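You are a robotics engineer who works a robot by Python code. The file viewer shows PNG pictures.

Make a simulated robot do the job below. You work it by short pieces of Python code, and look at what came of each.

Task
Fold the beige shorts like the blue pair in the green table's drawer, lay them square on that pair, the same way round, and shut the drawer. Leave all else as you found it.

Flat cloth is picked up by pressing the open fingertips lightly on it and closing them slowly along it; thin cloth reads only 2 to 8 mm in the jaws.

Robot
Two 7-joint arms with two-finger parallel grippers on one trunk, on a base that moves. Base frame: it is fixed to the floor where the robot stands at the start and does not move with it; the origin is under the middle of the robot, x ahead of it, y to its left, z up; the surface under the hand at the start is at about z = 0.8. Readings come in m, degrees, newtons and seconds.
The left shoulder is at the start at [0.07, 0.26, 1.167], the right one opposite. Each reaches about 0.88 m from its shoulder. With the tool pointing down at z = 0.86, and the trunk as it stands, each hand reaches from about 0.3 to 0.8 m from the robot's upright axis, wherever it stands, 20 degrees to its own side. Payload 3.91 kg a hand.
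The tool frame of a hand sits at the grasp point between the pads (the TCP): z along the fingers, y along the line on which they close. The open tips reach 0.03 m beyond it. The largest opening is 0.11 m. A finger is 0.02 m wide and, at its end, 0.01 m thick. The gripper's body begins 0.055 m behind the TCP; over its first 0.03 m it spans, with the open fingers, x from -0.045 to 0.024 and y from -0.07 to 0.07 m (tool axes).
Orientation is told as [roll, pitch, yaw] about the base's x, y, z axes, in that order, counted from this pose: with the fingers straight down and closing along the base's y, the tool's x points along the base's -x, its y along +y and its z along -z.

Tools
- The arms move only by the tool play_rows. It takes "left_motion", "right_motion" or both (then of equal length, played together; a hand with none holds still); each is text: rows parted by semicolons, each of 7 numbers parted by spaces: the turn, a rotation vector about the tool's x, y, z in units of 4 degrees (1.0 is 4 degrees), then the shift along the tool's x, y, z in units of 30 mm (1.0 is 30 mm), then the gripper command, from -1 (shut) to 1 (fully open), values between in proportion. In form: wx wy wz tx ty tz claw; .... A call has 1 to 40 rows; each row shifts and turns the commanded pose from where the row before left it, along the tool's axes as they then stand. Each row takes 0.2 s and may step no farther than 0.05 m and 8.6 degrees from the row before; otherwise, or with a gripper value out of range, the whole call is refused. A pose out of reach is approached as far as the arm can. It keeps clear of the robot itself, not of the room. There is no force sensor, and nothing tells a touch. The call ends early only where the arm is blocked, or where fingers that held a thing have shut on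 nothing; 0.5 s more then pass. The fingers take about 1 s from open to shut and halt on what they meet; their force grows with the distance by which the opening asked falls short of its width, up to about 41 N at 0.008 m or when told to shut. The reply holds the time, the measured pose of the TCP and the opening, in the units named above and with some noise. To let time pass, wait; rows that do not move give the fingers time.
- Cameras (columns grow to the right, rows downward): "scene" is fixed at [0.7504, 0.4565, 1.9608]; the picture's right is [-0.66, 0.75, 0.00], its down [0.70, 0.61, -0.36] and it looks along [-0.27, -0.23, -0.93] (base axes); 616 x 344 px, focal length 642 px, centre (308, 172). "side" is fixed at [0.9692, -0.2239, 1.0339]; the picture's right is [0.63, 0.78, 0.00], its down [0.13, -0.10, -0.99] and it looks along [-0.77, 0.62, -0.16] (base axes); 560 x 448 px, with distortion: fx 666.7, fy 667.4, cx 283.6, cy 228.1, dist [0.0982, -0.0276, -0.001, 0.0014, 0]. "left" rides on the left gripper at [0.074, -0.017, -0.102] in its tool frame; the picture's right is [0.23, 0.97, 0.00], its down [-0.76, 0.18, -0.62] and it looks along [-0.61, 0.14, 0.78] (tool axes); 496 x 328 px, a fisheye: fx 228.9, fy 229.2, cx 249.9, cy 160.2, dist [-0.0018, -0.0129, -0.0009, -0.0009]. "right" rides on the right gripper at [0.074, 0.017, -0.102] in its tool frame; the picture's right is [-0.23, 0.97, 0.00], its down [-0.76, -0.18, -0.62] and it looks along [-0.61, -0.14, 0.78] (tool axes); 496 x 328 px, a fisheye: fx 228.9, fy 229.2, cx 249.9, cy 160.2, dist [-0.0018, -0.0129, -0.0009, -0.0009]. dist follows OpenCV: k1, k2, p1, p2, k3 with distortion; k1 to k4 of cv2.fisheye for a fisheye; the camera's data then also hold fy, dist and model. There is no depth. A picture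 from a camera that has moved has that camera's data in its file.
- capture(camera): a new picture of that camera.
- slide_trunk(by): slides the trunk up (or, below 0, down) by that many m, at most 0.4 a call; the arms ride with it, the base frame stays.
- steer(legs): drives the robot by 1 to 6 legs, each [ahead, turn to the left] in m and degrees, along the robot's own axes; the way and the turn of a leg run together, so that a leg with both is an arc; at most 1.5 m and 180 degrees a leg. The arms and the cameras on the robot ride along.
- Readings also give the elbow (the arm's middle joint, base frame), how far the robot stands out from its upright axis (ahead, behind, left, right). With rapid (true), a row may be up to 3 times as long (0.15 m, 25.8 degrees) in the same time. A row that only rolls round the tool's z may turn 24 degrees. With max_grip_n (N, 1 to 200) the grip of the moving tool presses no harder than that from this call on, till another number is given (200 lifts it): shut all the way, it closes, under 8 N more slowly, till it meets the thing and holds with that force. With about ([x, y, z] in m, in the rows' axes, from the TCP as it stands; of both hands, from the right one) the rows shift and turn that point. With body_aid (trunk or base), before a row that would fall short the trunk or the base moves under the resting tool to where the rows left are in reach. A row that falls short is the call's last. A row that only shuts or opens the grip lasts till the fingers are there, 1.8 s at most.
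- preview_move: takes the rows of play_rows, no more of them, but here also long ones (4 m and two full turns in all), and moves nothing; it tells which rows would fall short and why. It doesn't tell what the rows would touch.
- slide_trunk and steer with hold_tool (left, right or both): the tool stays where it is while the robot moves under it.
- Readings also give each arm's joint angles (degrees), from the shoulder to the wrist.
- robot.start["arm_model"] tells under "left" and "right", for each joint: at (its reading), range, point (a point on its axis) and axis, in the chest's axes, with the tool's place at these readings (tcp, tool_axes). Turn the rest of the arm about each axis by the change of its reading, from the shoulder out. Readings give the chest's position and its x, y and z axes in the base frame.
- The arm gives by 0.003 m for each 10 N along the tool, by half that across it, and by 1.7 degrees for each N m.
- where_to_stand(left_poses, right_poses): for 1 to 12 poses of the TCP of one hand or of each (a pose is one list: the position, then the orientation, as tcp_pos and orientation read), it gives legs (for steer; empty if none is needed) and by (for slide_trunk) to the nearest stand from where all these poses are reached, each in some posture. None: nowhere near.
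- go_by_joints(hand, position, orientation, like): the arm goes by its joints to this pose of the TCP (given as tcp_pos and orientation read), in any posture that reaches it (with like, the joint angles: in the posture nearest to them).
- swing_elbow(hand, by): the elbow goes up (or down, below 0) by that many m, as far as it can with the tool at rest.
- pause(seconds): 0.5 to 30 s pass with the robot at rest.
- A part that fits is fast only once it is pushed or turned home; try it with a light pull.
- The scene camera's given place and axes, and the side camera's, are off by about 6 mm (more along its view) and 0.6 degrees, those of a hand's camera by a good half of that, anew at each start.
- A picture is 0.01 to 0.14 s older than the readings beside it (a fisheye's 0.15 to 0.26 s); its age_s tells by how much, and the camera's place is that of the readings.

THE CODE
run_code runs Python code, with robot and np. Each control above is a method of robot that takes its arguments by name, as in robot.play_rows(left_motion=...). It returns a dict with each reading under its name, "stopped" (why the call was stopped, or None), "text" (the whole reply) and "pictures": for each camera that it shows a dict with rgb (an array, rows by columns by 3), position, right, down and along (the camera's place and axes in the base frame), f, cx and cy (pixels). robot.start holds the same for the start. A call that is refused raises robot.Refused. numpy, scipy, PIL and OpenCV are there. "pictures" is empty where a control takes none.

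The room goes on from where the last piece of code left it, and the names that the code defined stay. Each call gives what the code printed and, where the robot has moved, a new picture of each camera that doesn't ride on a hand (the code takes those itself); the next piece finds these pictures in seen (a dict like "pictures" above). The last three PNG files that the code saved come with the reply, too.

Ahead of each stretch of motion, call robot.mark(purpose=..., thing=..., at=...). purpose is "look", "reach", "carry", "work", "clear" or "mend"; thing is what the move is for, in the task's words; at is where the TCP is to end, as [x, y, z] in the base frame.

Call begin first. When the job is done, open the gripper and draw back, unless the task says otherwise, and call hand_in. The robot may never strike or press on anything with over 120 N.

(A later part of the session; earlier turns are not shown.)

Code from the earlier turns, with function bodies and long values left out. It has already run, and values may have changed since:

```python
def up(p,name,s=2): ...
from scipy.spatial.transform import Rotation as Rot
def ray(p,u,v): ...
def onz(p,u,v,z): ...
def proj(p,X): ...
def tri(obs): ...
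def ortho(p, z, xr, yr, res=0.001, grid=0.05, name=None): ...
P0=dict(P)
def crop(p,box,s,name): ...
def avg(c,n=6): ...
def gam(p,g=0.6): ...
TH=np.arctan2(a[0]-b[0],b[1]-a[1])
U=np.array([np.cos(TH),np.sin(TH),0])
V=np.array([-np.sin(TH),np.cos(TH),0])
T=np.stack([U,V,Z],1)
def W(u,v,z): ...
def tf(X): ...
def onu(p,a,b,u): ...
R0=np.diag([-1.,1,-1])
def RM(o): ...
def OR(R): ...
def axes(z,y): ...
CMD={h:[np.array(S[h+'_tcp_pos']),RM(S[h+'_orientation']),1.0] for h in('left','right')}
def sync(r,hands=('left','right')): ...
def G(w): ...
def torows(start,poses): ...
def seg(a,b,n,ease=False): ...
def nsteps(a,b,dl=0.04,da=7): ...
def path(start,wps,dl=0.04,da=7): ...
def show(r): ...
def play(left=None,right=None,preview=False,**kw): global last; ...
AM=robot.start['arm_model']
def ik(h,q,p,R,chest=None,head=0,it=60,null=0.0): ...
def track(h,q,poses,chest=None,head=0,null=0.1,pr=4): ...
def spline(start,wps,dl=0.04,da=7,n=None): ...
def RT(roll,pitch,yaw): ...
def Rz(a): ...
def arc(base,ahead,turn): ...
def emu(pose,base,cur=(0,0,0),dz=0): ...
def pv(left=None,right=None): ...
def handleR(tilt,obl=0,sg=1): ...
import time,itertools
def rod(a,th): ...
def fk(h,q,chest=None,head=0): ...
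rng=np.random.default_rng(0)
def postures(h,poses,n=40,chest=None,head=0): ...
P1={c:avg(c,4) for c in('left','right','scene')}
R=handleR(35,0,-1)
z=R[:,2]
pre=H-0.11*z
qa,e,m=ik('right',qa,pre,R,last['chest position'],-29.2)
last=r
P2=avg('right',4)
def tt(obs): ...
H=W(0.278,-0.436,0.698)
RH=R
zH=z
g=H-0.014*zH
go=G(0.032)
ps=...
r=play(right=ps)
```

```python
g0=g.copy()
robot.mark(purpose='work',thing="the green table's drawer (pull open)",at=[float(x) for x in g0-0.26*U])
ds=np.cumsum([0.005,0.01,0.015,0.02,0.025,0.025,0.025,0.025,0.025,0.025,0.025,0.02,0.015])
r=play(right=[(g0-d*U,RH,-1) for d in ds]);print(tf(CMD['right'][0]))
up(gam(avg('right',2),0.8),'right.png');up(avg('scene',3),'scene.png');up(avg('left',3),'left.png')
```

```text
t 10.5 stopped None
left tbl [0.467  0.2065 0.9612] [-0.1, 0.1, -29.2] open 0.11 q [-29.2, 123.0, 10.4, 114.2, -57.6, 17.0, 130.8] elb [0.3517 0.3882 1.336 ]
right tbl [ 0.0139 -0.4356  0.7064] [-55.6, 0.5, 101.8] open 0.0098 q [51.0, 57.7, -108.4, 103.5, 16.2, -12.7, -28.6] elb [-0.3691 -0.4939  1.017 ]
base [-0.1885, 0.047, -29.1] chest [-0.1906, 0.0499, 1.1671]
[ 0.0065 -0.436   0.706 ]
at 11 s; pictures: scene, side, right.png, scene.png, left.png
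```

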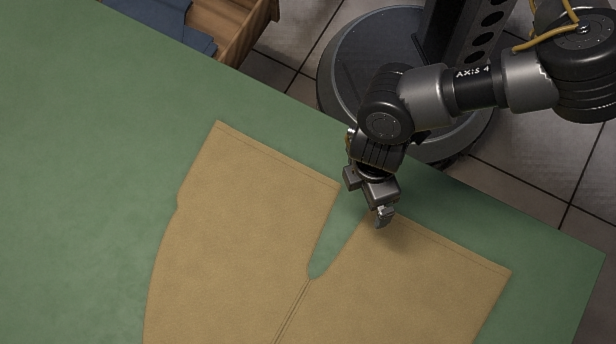

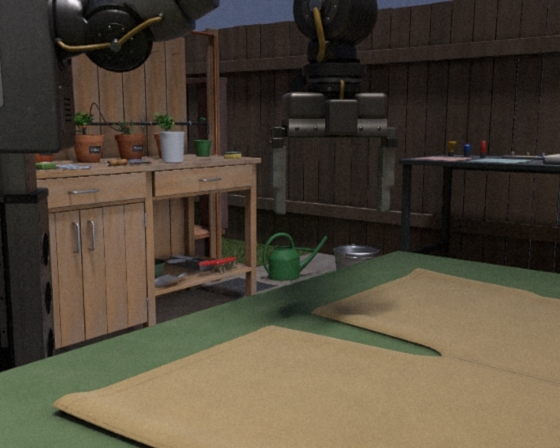

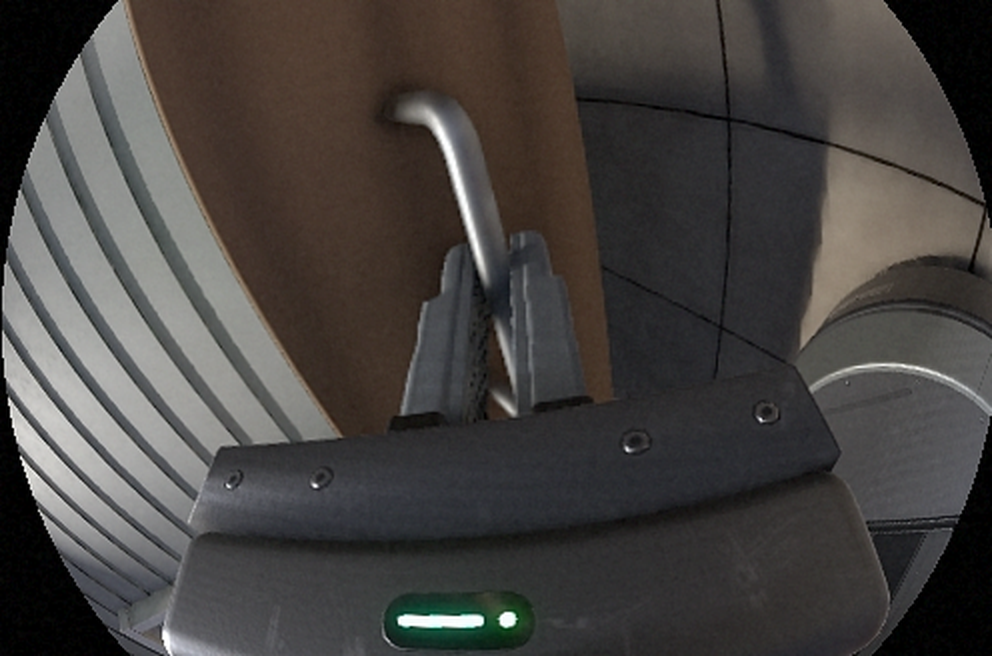

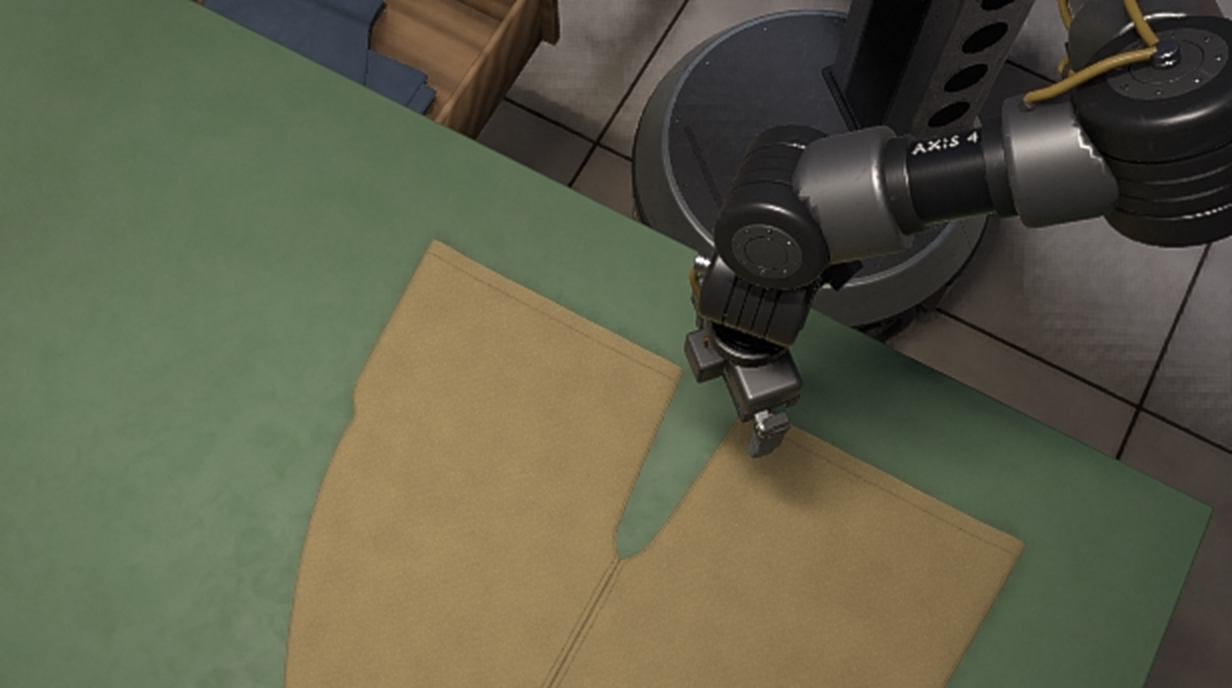

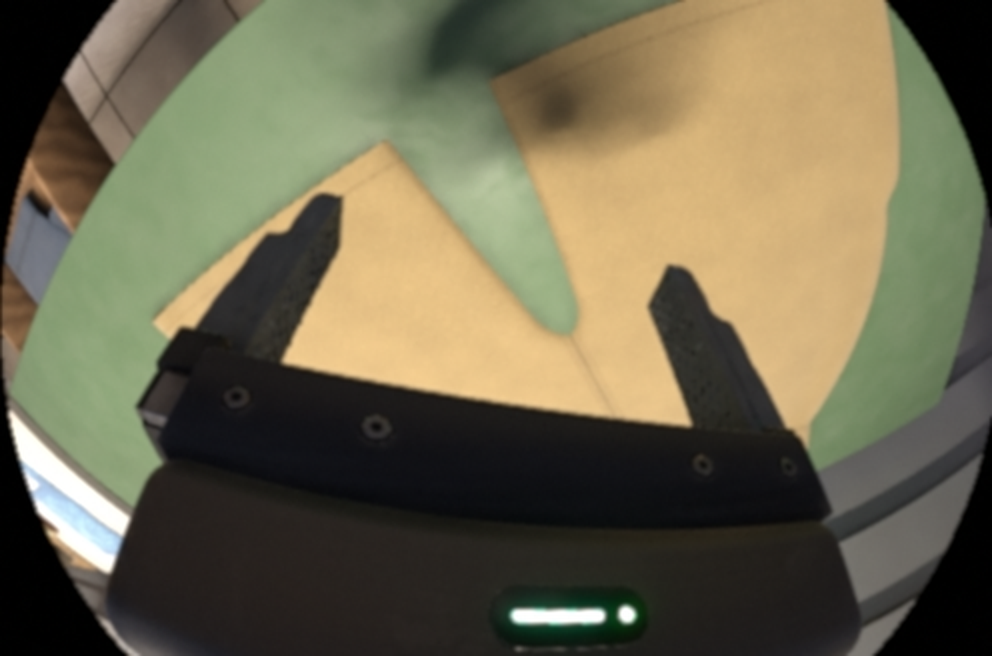

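```python
def orthoT(p,z,ur,vr,res=0.001,grid=0.05,name=None):
    q=dict(p)
    for k in('position','right','down','along'): q[k]=np.asarray(p[k])@T
    return ortho(q,z,ur,vr,res,grid,name)
P3=avg('scene',6)
crop(gam(P3,0.7),(80,0,300,90),6,'a.png')
orthoT(gam(P3,0.7),0.66,(-0.05,0.45),(-0.75,-0.1),0.0006,0.05,'b.png')
P3l=avg('left',6)
orthoT(P3l,0.66,(-0.05,0.45),(-0.75,-0.1),0.0006,0.05,'c.png');
```

```text
at 11 s; pictures: a.png, b.png, c.png
```

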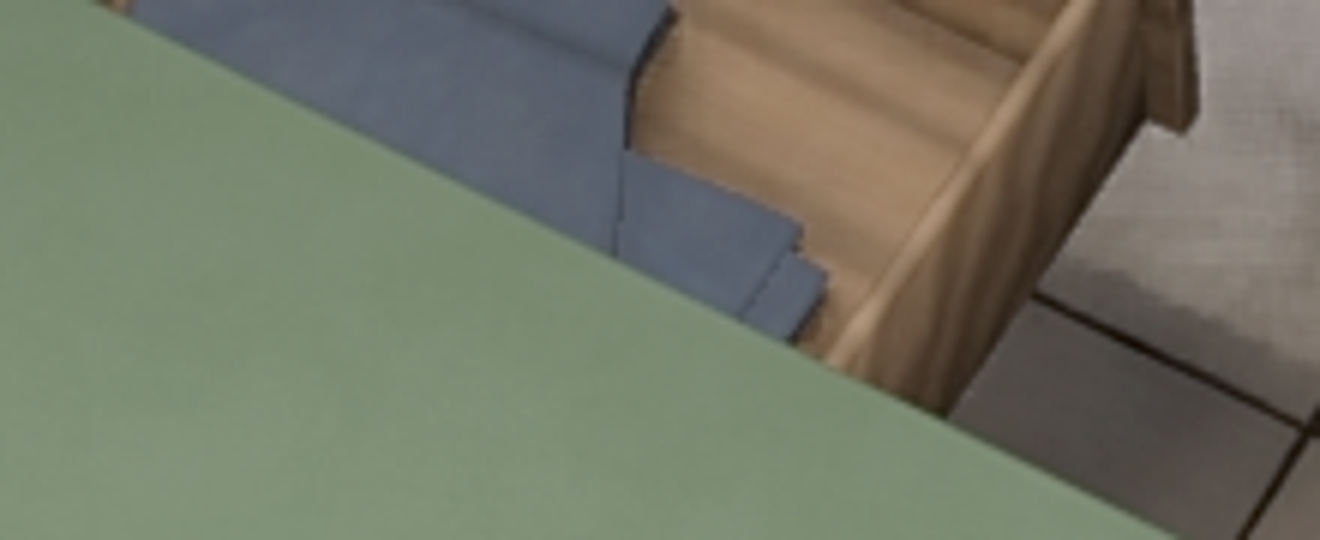

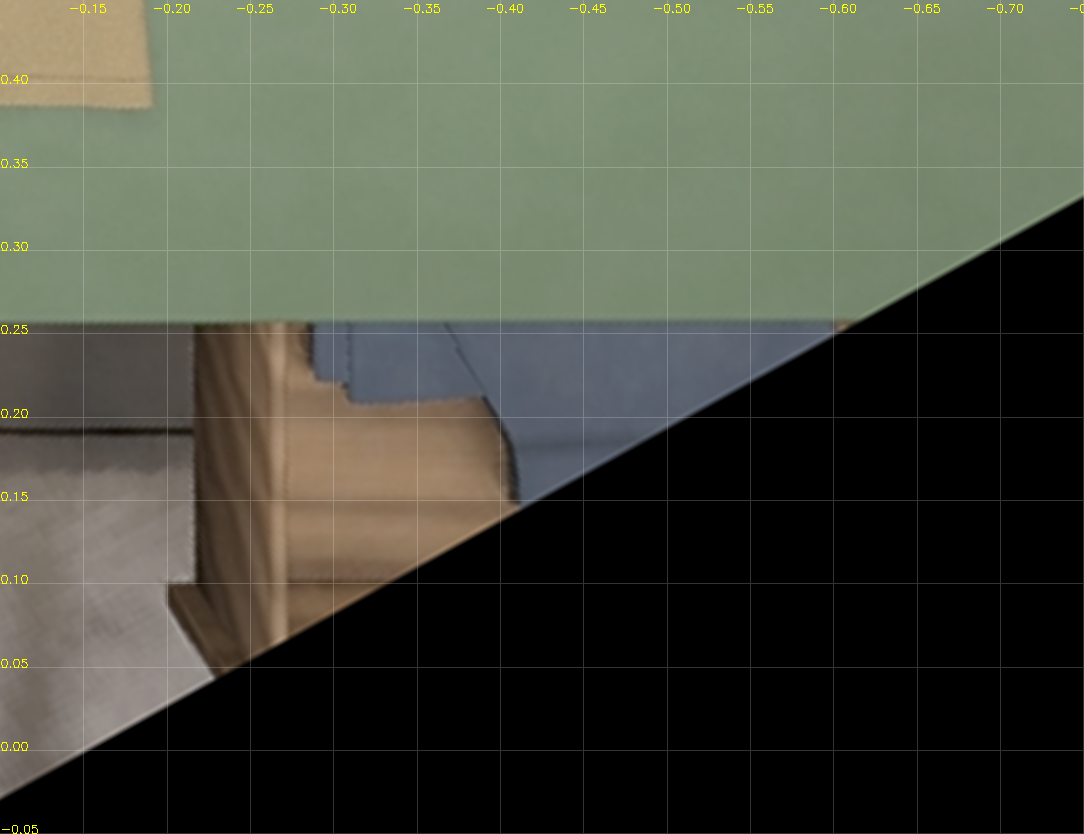

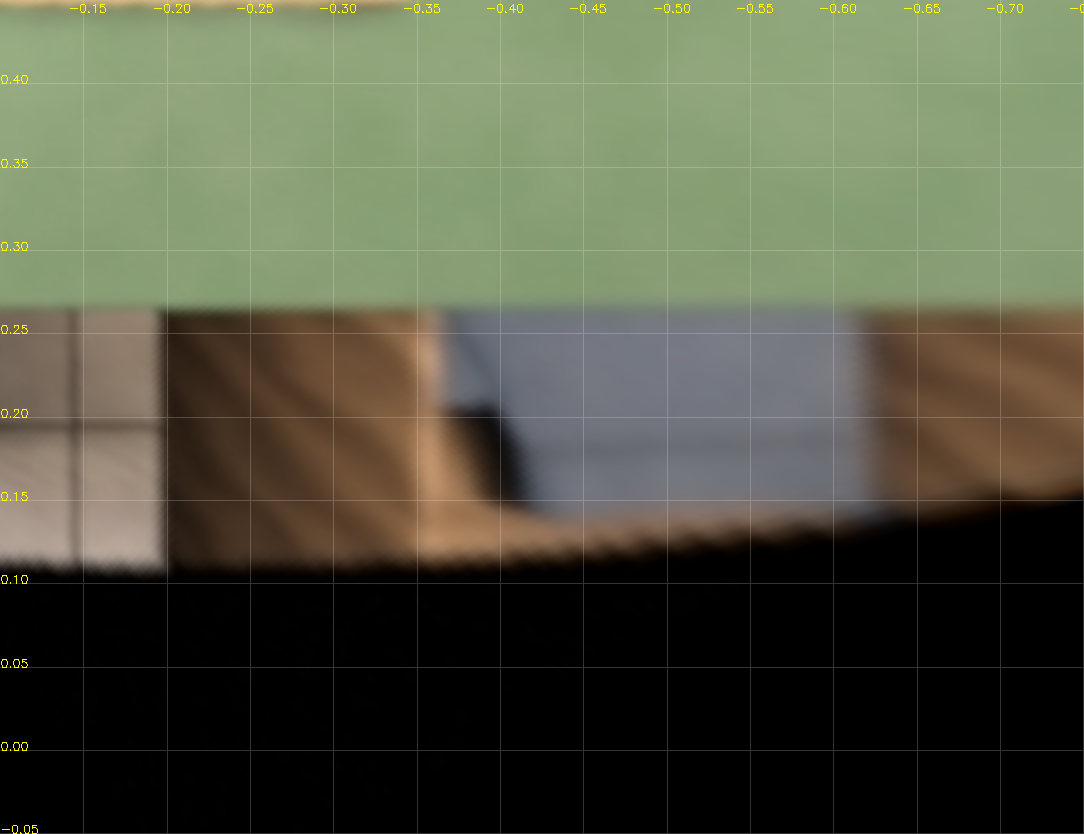

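```python
robot.mark(purpose='work',thing="the green table's drawer (pull open)",at=[float(x) for x in g0-0.37*U])
d=0.26
def pull(steps):
    global d
    ds=d+np.cumsum(steps);r=play(right=[(g0-x*U,RH,-1) for x in ds]);d=ds[-1]
    lag=(np.array(r['right_tcp_pos'])-CMD['right'][0])@U;print('d',d,'lag',lag);return lag
lag=pull([0.006,0.006])
```

```text
t 11.3 stopped None
left tbl [0.4673 0.2065 0.9609] [-0.1, 0.2, -29.2] open 0.11 q [-29.2, 123.0, 10.4, 114.2, -57.6, 17.0, 130.8] elb [0.3517 0.3882 1.336 ]
right tbl [ 0.0024 -0.4356  0.7064] [-55.6, 0.4, 101.9] open 0.0098 q [50.3, 59.1, -108.6, 104.3, 17.0, -12.0, -29.4] elb [-0.3781 -0.493   1.019 ]
base [-0.1885, 0.047, -29.1] chest [-0.1901, 0.0499, 1.1671]
d 0.272 lag 0.007885620944651719
at 11 s; pictures: scene, side
```

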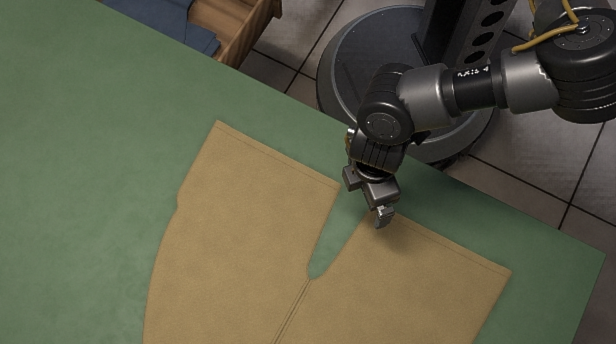

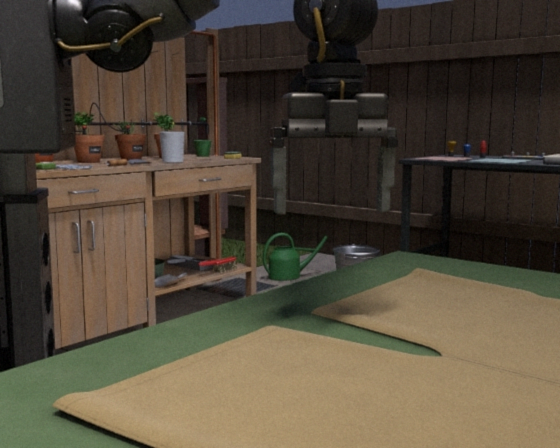

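```python
robot.mark(purpose='work',thing="the green table's drawer (pull open)",at=[float(x) for x in g0-0.41*U])
print(pv(right=[(g0-x*U,RH,-1) for x in(0.31,0.35,0.39,0.43)]))
while d<0.41:
    lag=pull([0.016])
    if lag>0.0105 or last['stopped'] or last['right_opening']<0.006: break
P3=avg('scene',6)
orthoT(gam(P3,0.7),0.66,(-0.15,0.35),(-0.75,-0.1),0.0006,0.05,'b.png');
```

```text
every row is in reach
t 12.0 stopped None
left tbl [0.4667 0.2064 0.9614] [-0.1, 0.1, -29.2] open 0.11 q [-29.2, 123.0, 10.4, 114.2, -57.6, 17.0, 130.8] elb [0.3517 0.3882 1.336 ]
right tbl [-0.0147 -0.4356  0.7064] [-55.6, 0.4, 101.9] open 0.0098 q [49.3, 61.0, -108.9, 105.3, 18.0, -10.9, -30.5] elb [-0.391  -0.4913  1.023 ]
base [-0.1885, 0.047, -29.1] chest [-0.1909, 0.0497, 1.1671]
d 0.28800000000000003 lag 0.0068020458735342775
t 12.6 stopped None
left tbl [0.467  0.2063 0.9612] [-0.1, 0.1, -29.2] open 0.11 q [-29.3, 123.0, 10.4, 114.2, -57.6, 17.0, 130.9] elb [0.3517 0.3882 1.336 ]
right tbl [-0.0298 -0.4357  0.7065] [-55.6, 0.3, 101.9] open 0.0098 q [48.3, 62.8, -109.1, 106.2, 19.0, -9.8, -31.5] elb [-0.403  -0.4897  1.027 ]
base [-0.1885, 0.047, -29.1] chest [-0.1905, 0.0499, 1.1671]
d 0.30400000000000005 lag 0.007660113099959853
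t 13.3 stopped None
left tbl [0.4667 0.2066 0.9612] [-0.1, 0.1, -29.2] open 0.11 q [-29.2, 123.0, 10.3, 114.2, -57.6, 16.9, 130.8] elb [0.3517 0.3882 1.336 ]
right tbl [-0.0454 -0.4357  0.7065] [-55.6, 0.3, 102.0] open 0.0098 q [48.6, 64.3, -111.6, 106.8, 21.0, -8.6, -32.2] elb [-0.412  -0.4888  1.033 ]
base [-0.1885, 0.047, -29.1] chest [-0.1907, 0.0497, 1.1674]
d 0.32000000000000006 lag 0.008106120803269145
t 14.0 stopped None
left tbl [0.4665 0.2066 0.9614] [-0.1, 0.1, -29.2] open 0.11 q [-29.2, 123.0, 10.3, 114.2, -57.6, 16.9, 130.8] elb [0.3519 0.3892 1.336 ]
right tbl [-0.0619 -0.4357  0.7065] [-55.6, 0.3, 102.0] open 0.0098 q [47.5, 66.1, -111.8, 107.5, 22.0, -7.3, -33.2] elb [-0.4237 -0.4863  1.038 ]
base [-0.1885, 0.047, -29.1] chest [-0.1909, 0.0495, 1.1674]
d 0.3360000000000001 lag 0.007553260573306761
t 14.6 stopped None
left tbl [0.4665 0.2067 0.9614] [-0.1, 0.1, -29.2] open 0.11 q [-29.2, 123.0, 10.3, 114.2, -57.6, 16.9, 130.8] elb [0.3519 0.3892 1.336 ]
right tbl [-0.0779 -0.4357  0.7066] [-55.6, 0.3, 102.0] open 0.0098 q [46.4, 67.8, -112.2, 107.9, 23.1, -5.8, -34.1] elb [-0.4345 -0.484   1.042 ]
base [-0.1885, 0.047, -29.1] chest [-0.191, 0.0497, 1.1674]
d 0.3520000000000001 lag 0.007587208753499631
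t 15.2 stopped None
left tbl [0.4665 0.2067 0.9614] [-0.1, 0.1, -29.2] open 0.11 q [-29.2, 123.0, 10.3, 114.2, -57.6, 17.0, 130.8] elb [0.3519 0.3892 1.336 ]
right tbl [-0.0937 -0.4357  0.7066] [-55.6, 0.3, 102.1] open 0.0098 q [45.3, 69.4, -112.5, 108.3, 24.1, -4.3, -35.0] elb [-0.445  -0.4808  1.047 ]
base [-0.1885, 0.047, -29.1] chest [-0.191, 0.0497, 1.1674]
d 0.3680000000000001 lag 0.007739812251731266
t 15.8 stopped None
left tbl [0.4665 0.2067 0.9614] [-0.1, 0.1, -29.2] open 0.11 q [-29.2, 123.0, 10.3, 114.2, -57.6, 16.9, 130.8] elb [0.3517 0.3882 1.336 ]
right tbl [-0.1098 -0.4358  0.7066] [-55.6, 0.2, 102.1] open 0.0098 q [44.1, 71.1, -112.8, 108.5, 25.2, -2.7, -35.8] elb [-0.4546 -0.4777  1.052 ]
base [-0.1885, 0.047, -29.1] chest [-0.191, 0.0496, 1.1674]
d 0.3840000000000001 lag 0.00767595903023164
t 16.4 stopped None
left tbl [0.4664 0.2066 0.9614] [-0.1, 0.1, -29.2] open 0.11 q [-29.2, 123.0, 10.3, 114.2, -57.6, 17.0, 130.8] elb [0.3519 0.3892 1.336 ]
right tbl [-0.1257 -0.4358  0.7066] [-55.7, 0.2, 102.1] open 0.0098 q [42.9, 72.6, -113.2, 108.7, 26.4, -1.1, -36.6] elb [-0.4642 -0.4746  1.056 ]
base [-0.1885, 0.047, -29.1] chest [-0.191, 0.0496, 1.1674]
d 0.40000000000000013 lag 0.007730761126770659
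t 17.0 stopped None
left tbl [0.4665 0.2067 0.9614] [-0.1, 0.1, -29.2] open 0.11 q [-29.2, 123.0, 10.3, 114.2, -57.6, 17.0, 130.8] elb [0.3519 0.3892 1.336 ]
right tbl [-0.1416 -0.4359  0.7067] [-55.7, 0.2, 102.1] open 0.0098 q [41.7, 74.1, -113.6, 108.6, 27.6, 0.7, -37.2] elb [-0.4728 -0.4718  1.061 ]
base [-0.1885, 0.047, -29.1] chest [-0.191, 0.0496, 1.1674]
d 0.41600000000000015 lag 0.007862510708656142
at 17 s; pictures: scene, side, b.png
```

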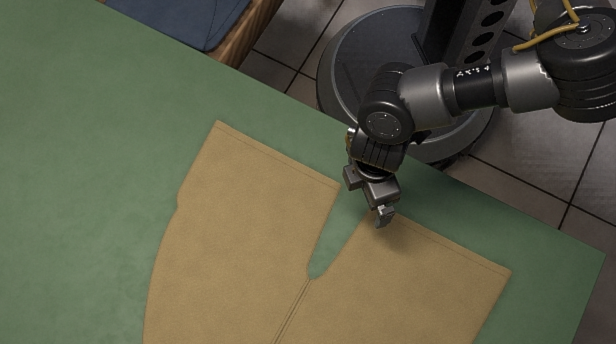

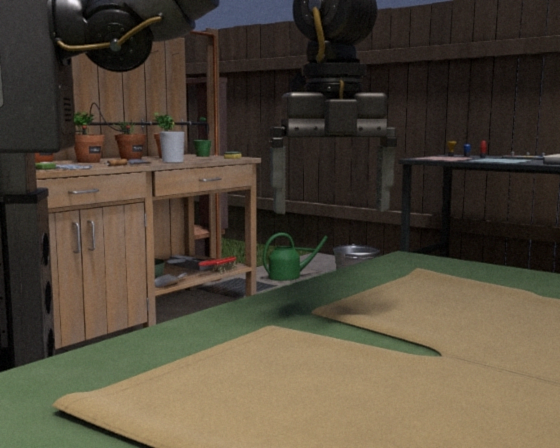

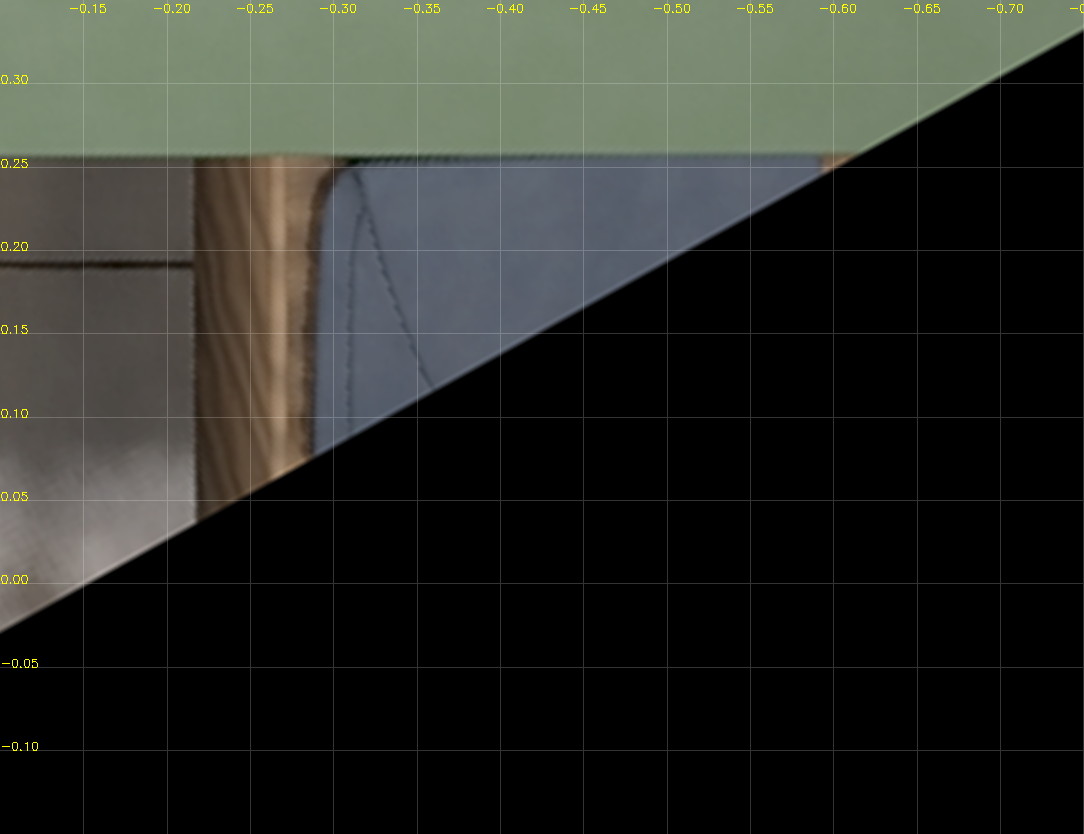

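```python
gopen=g0-(d-0.0075)*U   # where the hand stands without load
DOPEN=d-0.0075
look=W(0.10,-0.555,0.96)
ps=[(gopen,RH,-1),(gopen,RH,G(0.034)),(gopen-0.012*zH,RH,G(0.034))]
ps+=spline(ps[-1],[(gopen-0.05*zH,RH,G(0.04)),(W(-0.17,-0.45,0.85),handleR(55,0,-1),0.5),(W(-0.05,-0.5,0.94),handleR(78,0,-1),1),(look,RT(0,0,90),1)],dl=0.04)
print(len(ps),pv(right=ps))
for p_ in ps: print(tf(p_[0]),tf(p_[0]+0.03*p_[1][:,2]),round(p_[2],2))
```

```text
16 every row is in reach
[-0.142 -0.436  0.706] [-0.1174 -0.436   0.6888] -1
[-0.142 -0.436  0.706] [-0.1174 -0.436   0.6888] -0.38
[-0.1518 -0.436   0.7129] [-0.1272 -0.436   0.6957] -0.38
[-0.1828 -0.4359  0.7339] [-0.1583 -0.4359  0.7167] -0.28
[-0.1816 -0.4406  0.7721] [-0.1583 -0.4406  0.7531] -0.0
[-0.1774 -0.4443  0.8096] [-0.1565 -0.4443  0.7881] 0.22
[-0.1722 -0.4482  0.8406] [-0.1539 -0.4482  0.8168] 0.42
[-0.1631 -0.4542  0.8656] [-0.1477 -0.4542  0.8398] 0.57
[-0.1398 -0.4647  0.892 ] [-0.1275 -0.4647  0.8647] 0.68
[-0.1103 -0.4766  0.9136] [-0.1003 -0.4766  0.8853] 0.79
[-0.0779 -0.4892  0.9304] [-0.0701 -0.4892  0.9015] 0.9
[-0.0435 -0.5025  0.9416] [-0.0377 -0.5025  0.9121] 1.0
[-0.0082 -0.516   0.9491] [-0.0041 -0.516   0.9194] 1.0
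[ 0.0275 -0.5292  0.955 ] [ 0.0302 -0.5292  0.9251] 1.0
[ 0.0636 -0.5422  0.9587] [ 0.065  -0.5422  0.9287] 1.0
[ 0.1   -0.555  0.96 ] [ 0.1   -0.555  0.93 ] 1.0
at 17 s; pictures: scene, side
```

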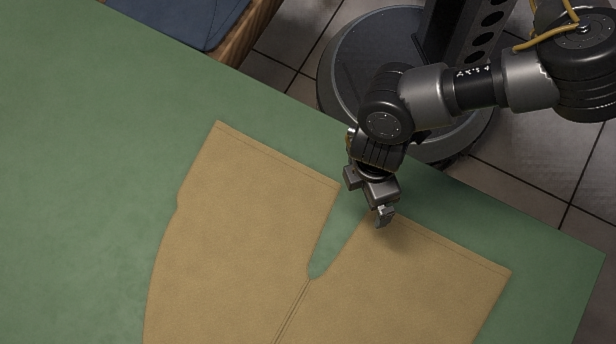

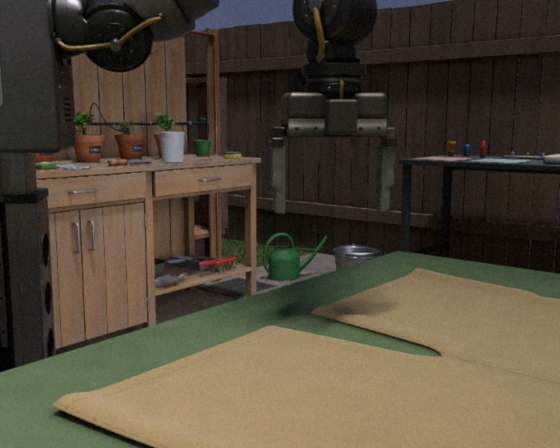

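```python
robot.mark(purpose='clear',thing="the drawer's handle",at=[float(x) for x in ps[6][0]])
robot.mark(purpose='look',thing="the blue pair in the drawer",at=[float(x) for x in look])
r=play(right=ps)
P4=avg('right',8)
up(gam(P4,0.8),'right.png')
orthoT(gam(P4,0.8),0.66,(-0.15,0.35),(-0.75,-0.15),0.0005,0.05,'b.png');
```

```text
t 21.3 stopped None
left tbl [0.4645 0.2072 0.9629] [0.0, 0.0, -29.2] open 0.11 q [-29.0, 123.0, 10.2, 114.3, -57.6, 17.0, 130.8] elb [0.3509 0.3894 1.336 ]
right tbl [ 0.0998 -0.5529  0.9614] [-0.1, 0.1, 102.0] open 0.1098 q [109.8, 23.9, -123.3, 70.2, -72.4, 25.2, 3.7] elb [-0.1259 -0.4752  1.272 ]
base [-0.1885, 0.047, -29.1] chest [-0.1932, 0.0494, 1.1669]
at 21 s; pictures: scene, side, right.png, b.png
```

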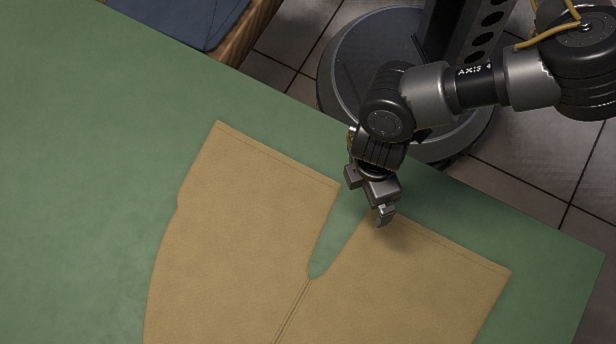

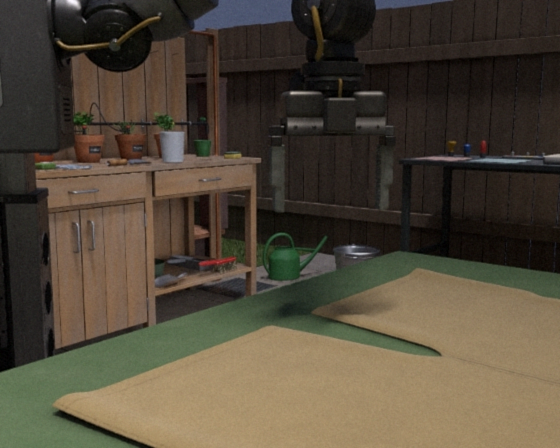

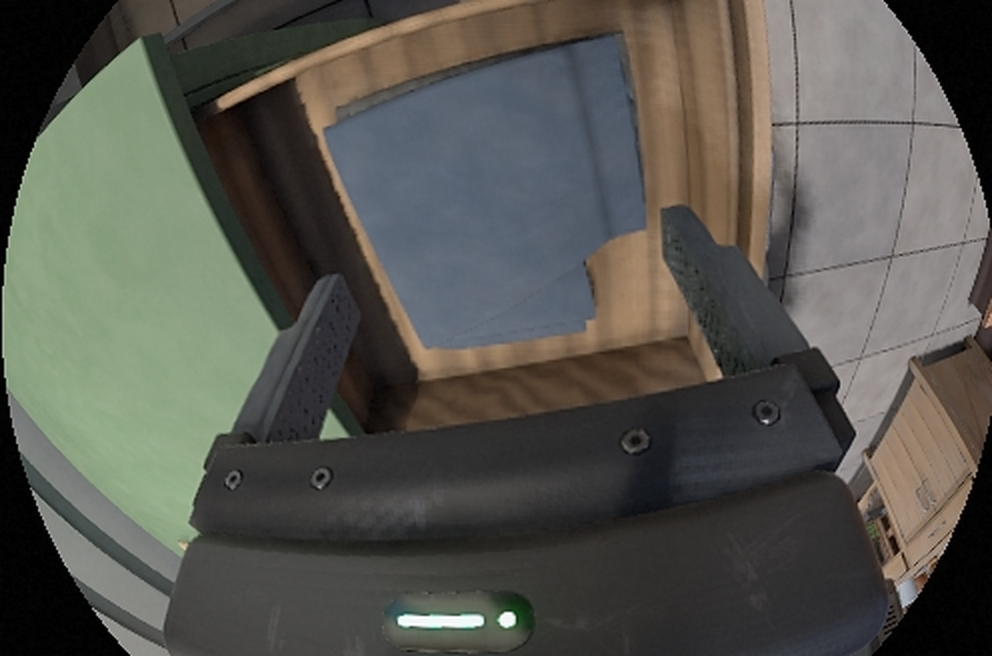

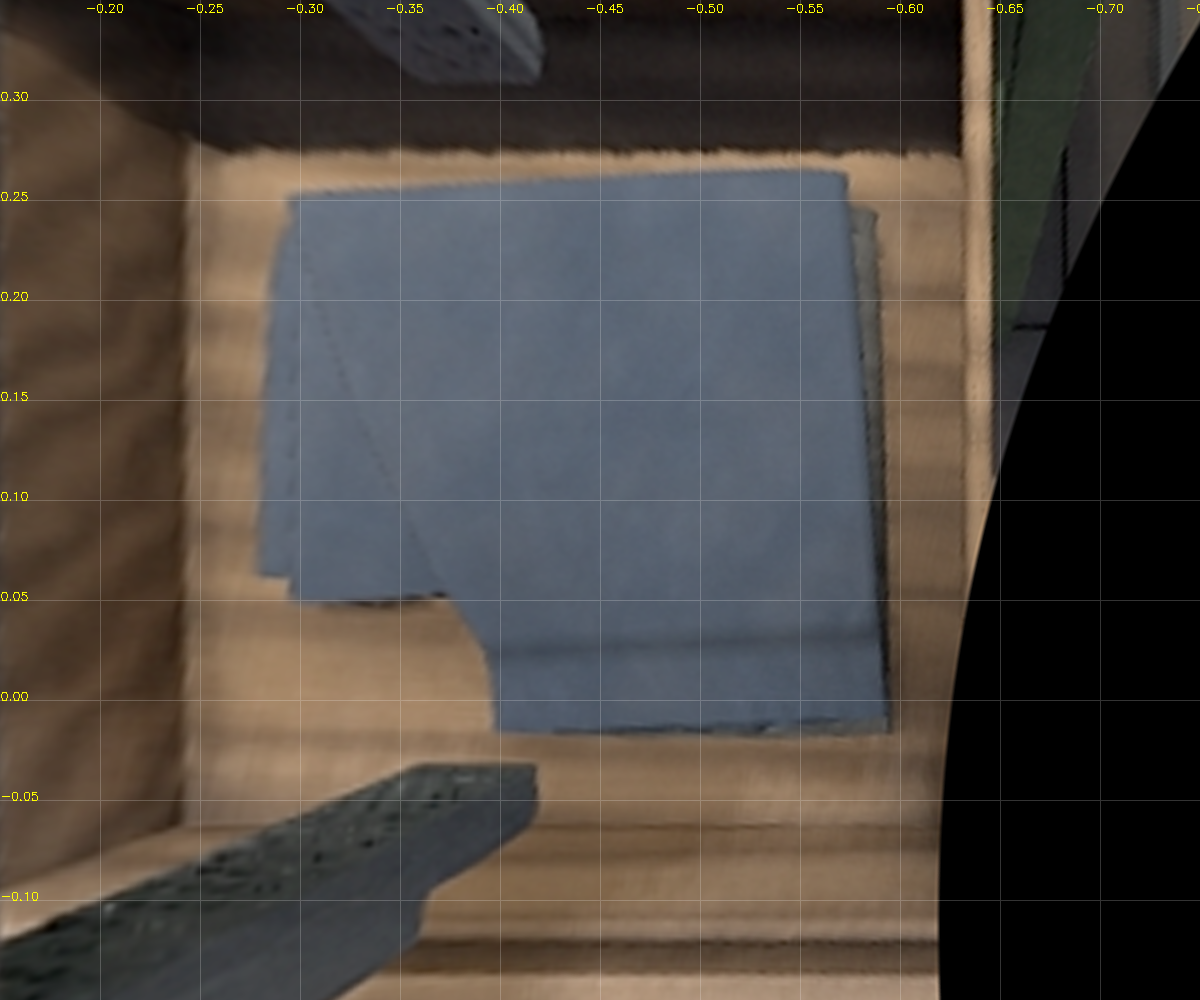

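```python
crop(gam(P4,0.8),(140,0,350,190),6,'a.png')
crop(gam(P3,0.7),(80,0,300,90),6,'c.png')
P4s=avg('scene',6)
orthoT(P4s,0.8,(0.3,1.05),(-0.3,0.7),0.0008,0.05,'b.png');
```

```text
at 21 s; pictures: a.png, c.png, b.png
```

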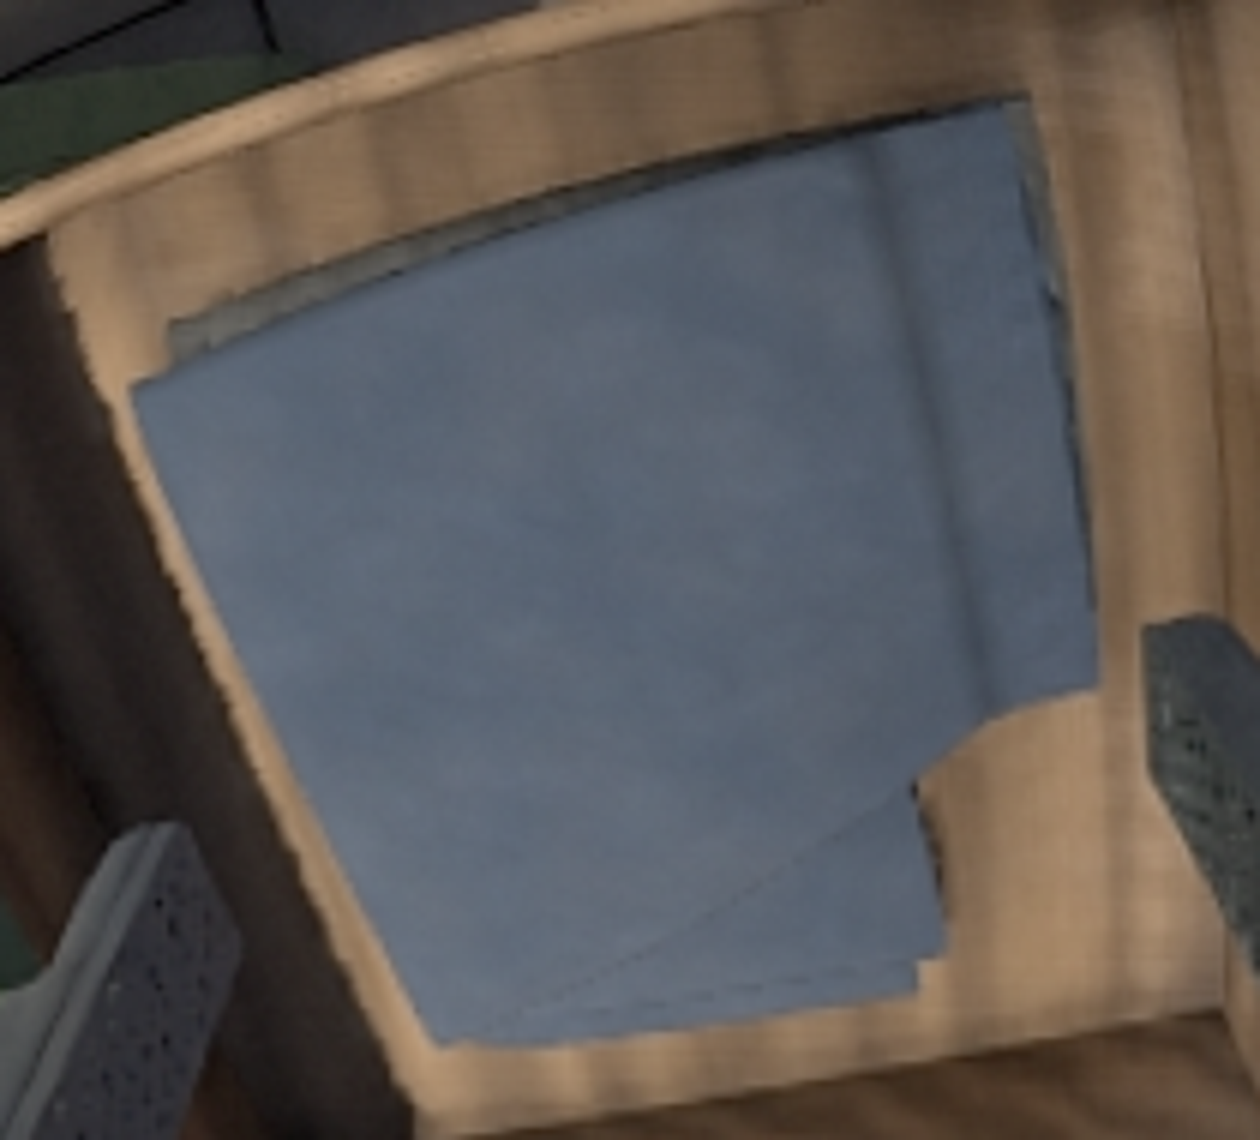

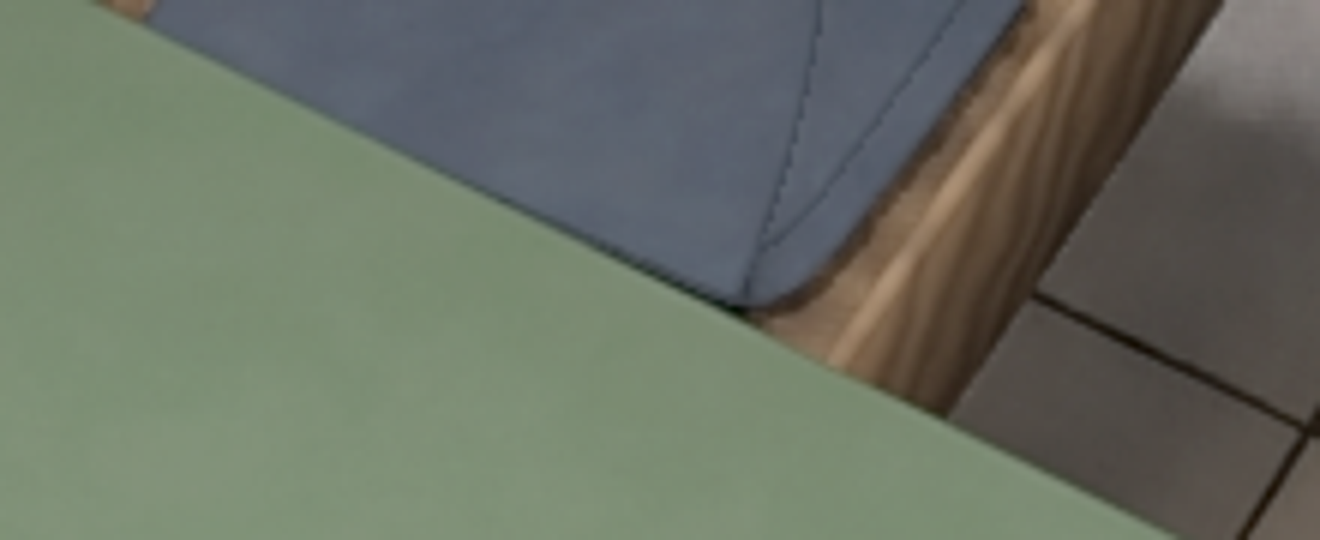

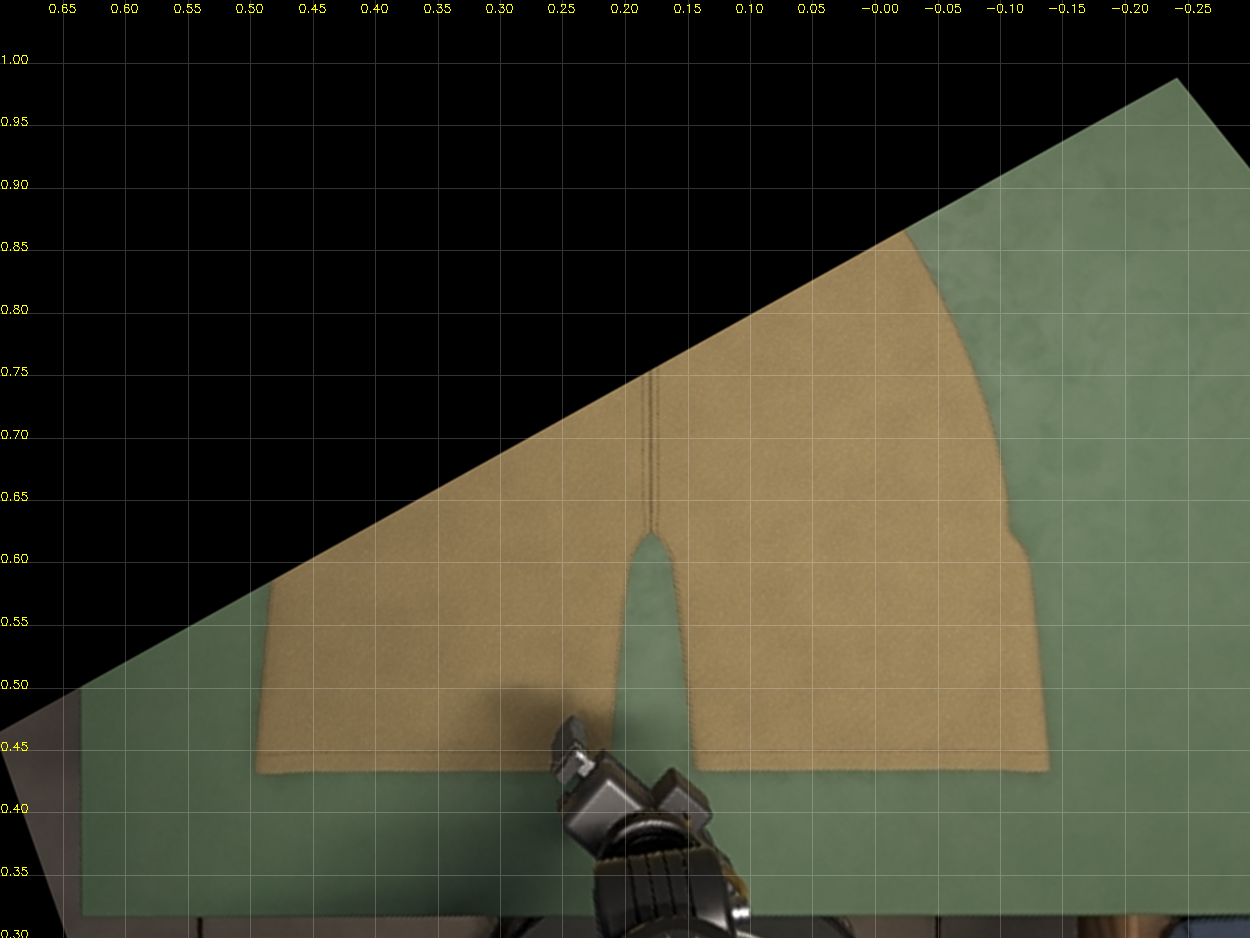

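```python
tt([(P3,205,51),(P4,212.5,174.5)]);tt([(P3,104.5,3.5),(P4,162,65.5)])
def shifted(p,dv):
    q=dict(p);q['position']=p['position']+dv;return q
Pe=shifted(P3,-(DOPEN-0.2526)*U)
tt([(Pe,80+803/6-.5,225/6-.5),(P4,140+945/6-.5,955/6-.5)]);tt([(Pe,80+828/6-.5,275/6-.5),(P4,140+918/6-.5,992/6-.5)]);tt([(Pe,80+625/6-.5,150/6-.5),(P4,140+915/6-.5,782/6-.5)])
print('waist L',tf(onz(P0['right'],451,217,0.8)),tf(onz(P1['right'],457,220,0.8)))
def segd(a,b,c,d):
    s=np.linspace(0,1,8)[:,None];A=a+(b-a)*s;B=c+(d-c)*s
    return np.min(np.linalg.norm(A[:,None]-B[None],axis=2))
def caps(h,q,chest,head):
    p,R,pts,_=fk(h,q,chest,head)
    return [(pts[1],pts[3],0.06),(pts[3],pts[4],0.055),(pts[4],pts[5],0.05),(pts[5],p-0.07*R[:,2],0.05),(p-0.08*R[:,2]-0.045*R[:,1],p-0.08*R[:,2]+0.045*R[:,1],0.035),(p-0.11*R[:,2],p-0.11*R[:,2]+0.08*R[:,0],0.025)]
def clear(ql,qr,chest,head):
    A=caps('left',ql,chest,head);B=caps('right',qr,chest,head)
    return min(segd(a,b,c,d)-r1-r2 for a,b,r1 in A for c,d,r2 in B)
def RF(pitch,roll,yaw):
    # yaw about the vertical first, then tips forward (+u) by pitch, then tips to +v by roll
    return T@Rot.from_euler('x',roll,degrees=True).as_matrix()@Rot.from_euler('y',-pitch,degrees=True).as_matrix()@Rz(yaw)@R0
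print(tf(RF(20,0,180)[:,2]),tf(RF(0,20,180)[:,2]))
def allpost(h,p,R,chest,head,n=14):
    rg=np.array(AM[h]['range']);out=[]
    for k in range(n):
        q=rg[:,0]+(rg[:,1]-rg[:,0])*(0.15+0.7*rng.random(7))
        q,e,m=ik(h,q,p,R,chest,head,null=0.05*rng.random(),it=40)
        if e<0.002: out.append((q,m))
    return out
t0=time.time();res=[]
NEAR=[(W(0.48,-0.10,0.827),(0,0)),(W(0.48,0.43,0.84),(0,-10))]
FAR=[(W(0.90,0.02,0.825),(22,0)),(W(0.90,0.31,0.84),(30,0))]
for asg in('left','right'):
  oth='right' if asg=='left' else 'left'
  for u,v,hd,cz in itertools.product((0.14,0.2,0.25),(0.06,0.13,0.2,0.27),(-20,-10,0,10,20),(1.17,1.25)):
    c=W(u,v,cz);head=hd+np.degrees(TH);ok=True;sl=[]
    for h,L in((asg,NEAR),(oth,FAR)):
        sh=c+Rz(head)@np.array([0.07,0.26 if h=='left' else -0.26,0])
        for p,(pi,ro) in L: sl.append(np.linalg.norm(p-0.19*RF(pi,ro,180)[:,2]-sh))
    res.append((round(max(sl),3),asg,u,v,hd,cz,np.round(sl,2)))
res.sort(key=lambda r:r[0])
for r_ in res[:25]: print(r_)
print('max reach',max(np.linalg.norm(fk('left',np.array([0,60,0,q4,q5,0,0.]))[2][5]-fk('left',np.array([0,60,0,q4,q5,0,0.]))[2][1]) for q4 in range(2,40,3) for q5 in range(-30,30,3)))
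```

```text
[ 0.2511 -0.3018  0.6684] [0.0028, 0.0028]
[ 0.2596 -0.5751  0.6748] [0.0048, 0.0048]
[ 0.0538 -0.3051  0.6702] [0.0031, 0.0031]
[ 0.0659 -0.2864  0.6661] [0.0035, 0.0035]
[ 0.0576 -0.3831  0.6719] [0.005, 0.005]
waist L [0.9591 0.3931 0.8   ] [ 0.9202 -0.0217  0.8   ]
[ 0.342   0.     -0.9397] [-0.      0.342  -0.9397]
(np.float64(0.59), 'left', 0.25, 0.13, 20, 1.17, array([0.58, 0.3 , 0.47, 0.59]))
(np.float64(0.607), 'right', 0.25, 0.2, -20, 1.17, array([0.3 , 0.61, 0.61, 0.45]))
(np.float64(0.617), 'left', 0.25, 0.13, 20, 1.25, array([0.61, 0.34, 0.5 , 0.62]))
(np.float64(0.624), 'left', 0.25, 0.2, 10, 1.17, array([0.62, 0.25, 0.5 , 0.59]))
(np.float64(0.625), 'left', 0.2, 0.13, 20, 1.17, array([0.6 , 0.34, 0.52, 0.62]))
(np.float64(0.632), 'left', 0.25, 0.2, 0, 1.17, array([0.6 , 0.21, 0.54, 0.63]))
(np.float64(0.634), 'left', 0.25, 0.13, 10, 1.17, array([0.56, 0.26, 0.51, 0.63]))
(np.float64(0.634), 'right', 0.25, 0.2, -20, 1.25, array([0.35, 0.63, 0.63, 0.48]))
(np.float64(0.639), 'left', 0.25, 0.06, 20, 1.17, array([0.52, 0.32, 0.49, 0.64]))
(np.float64(0.641), 'left', 0.25, 0.2, 20, 1.17, array([0.64, 0.29, 0.46, 0.54]))
(np.float64(0.642), 'left', 0.2, 0.2, 10, 1.17, array([0.64, 0.29, 0.55, 0.63]))
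(np.float64(0.643), 'left', 0.25, 0.27, -10, 1.17, array([0.64, 0.19, 0.58, 0.64]))
(np.float64(0.643), 'right', 0.2, 0.2, -20, 1.17, array([0.34, 0.63, 0.64, 0.49]))
(np.float64(0.648), 'left', 0.25, 0.2, 10, 1.25, array([0.65, 0.3 , 0.53, 0.62]))
(np.float64(0.651), 'left', 0.2, 0.13, 20, 1.25, array([0.63, 0.38, 0.55, 0.65]))
(np.float64(0.651), 'right', 0.25, 0.13, -10, 1.17, array([0.26, 0.65, 0.61, 0.48]))
(np.float64(0.651), 'right', 0.25, 0.13, 0, 1.17, array([0.22, 0.63, 0.65, 0.52]))
(np.float64(0.651), 'right', 0.25, 0.2, -10, 1.17, array([0.26, 0.59, 0.65, 0.49]))
(np.float64(0.655), 'right', 0.25, 0.27, -20, 1.17, array([0.31, 0.55, 0.66, 0.47]))
(np.float64(0.658), 'left', 0.25, 0.2, 0, 1.25, array([0.63, 0.27, 0.57, 0.66]))
(np.float64(0.659), 'left', 0.25, 0.13, 10, 1.25, array([0.59, 0.31, 0.54, 0.66]))
(np.float64(0.662), 'left', 0.2, 0.2, 20, 1.17, array([0.66, 0.34, 0.5 , 0.58]))
(np.float64(0.664), 'left', 0.25, 0.2, 20, 1.25, array([0.66, 0.34, 0.49, 0.57]))
(np.float64(0.665), 'left', 0.2, 0.2, 10, 1.25, array([0.67, 0.34, 0.58, 0.65]))
(np.float64(0.665), 'left', 0.25, 0.06, 20, 1.25, array([0.55, 0.36, 0.52, 0.66]))
max reach 0.6908858009328911
at 21 s; pictures: none, as the robot has not moved
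```

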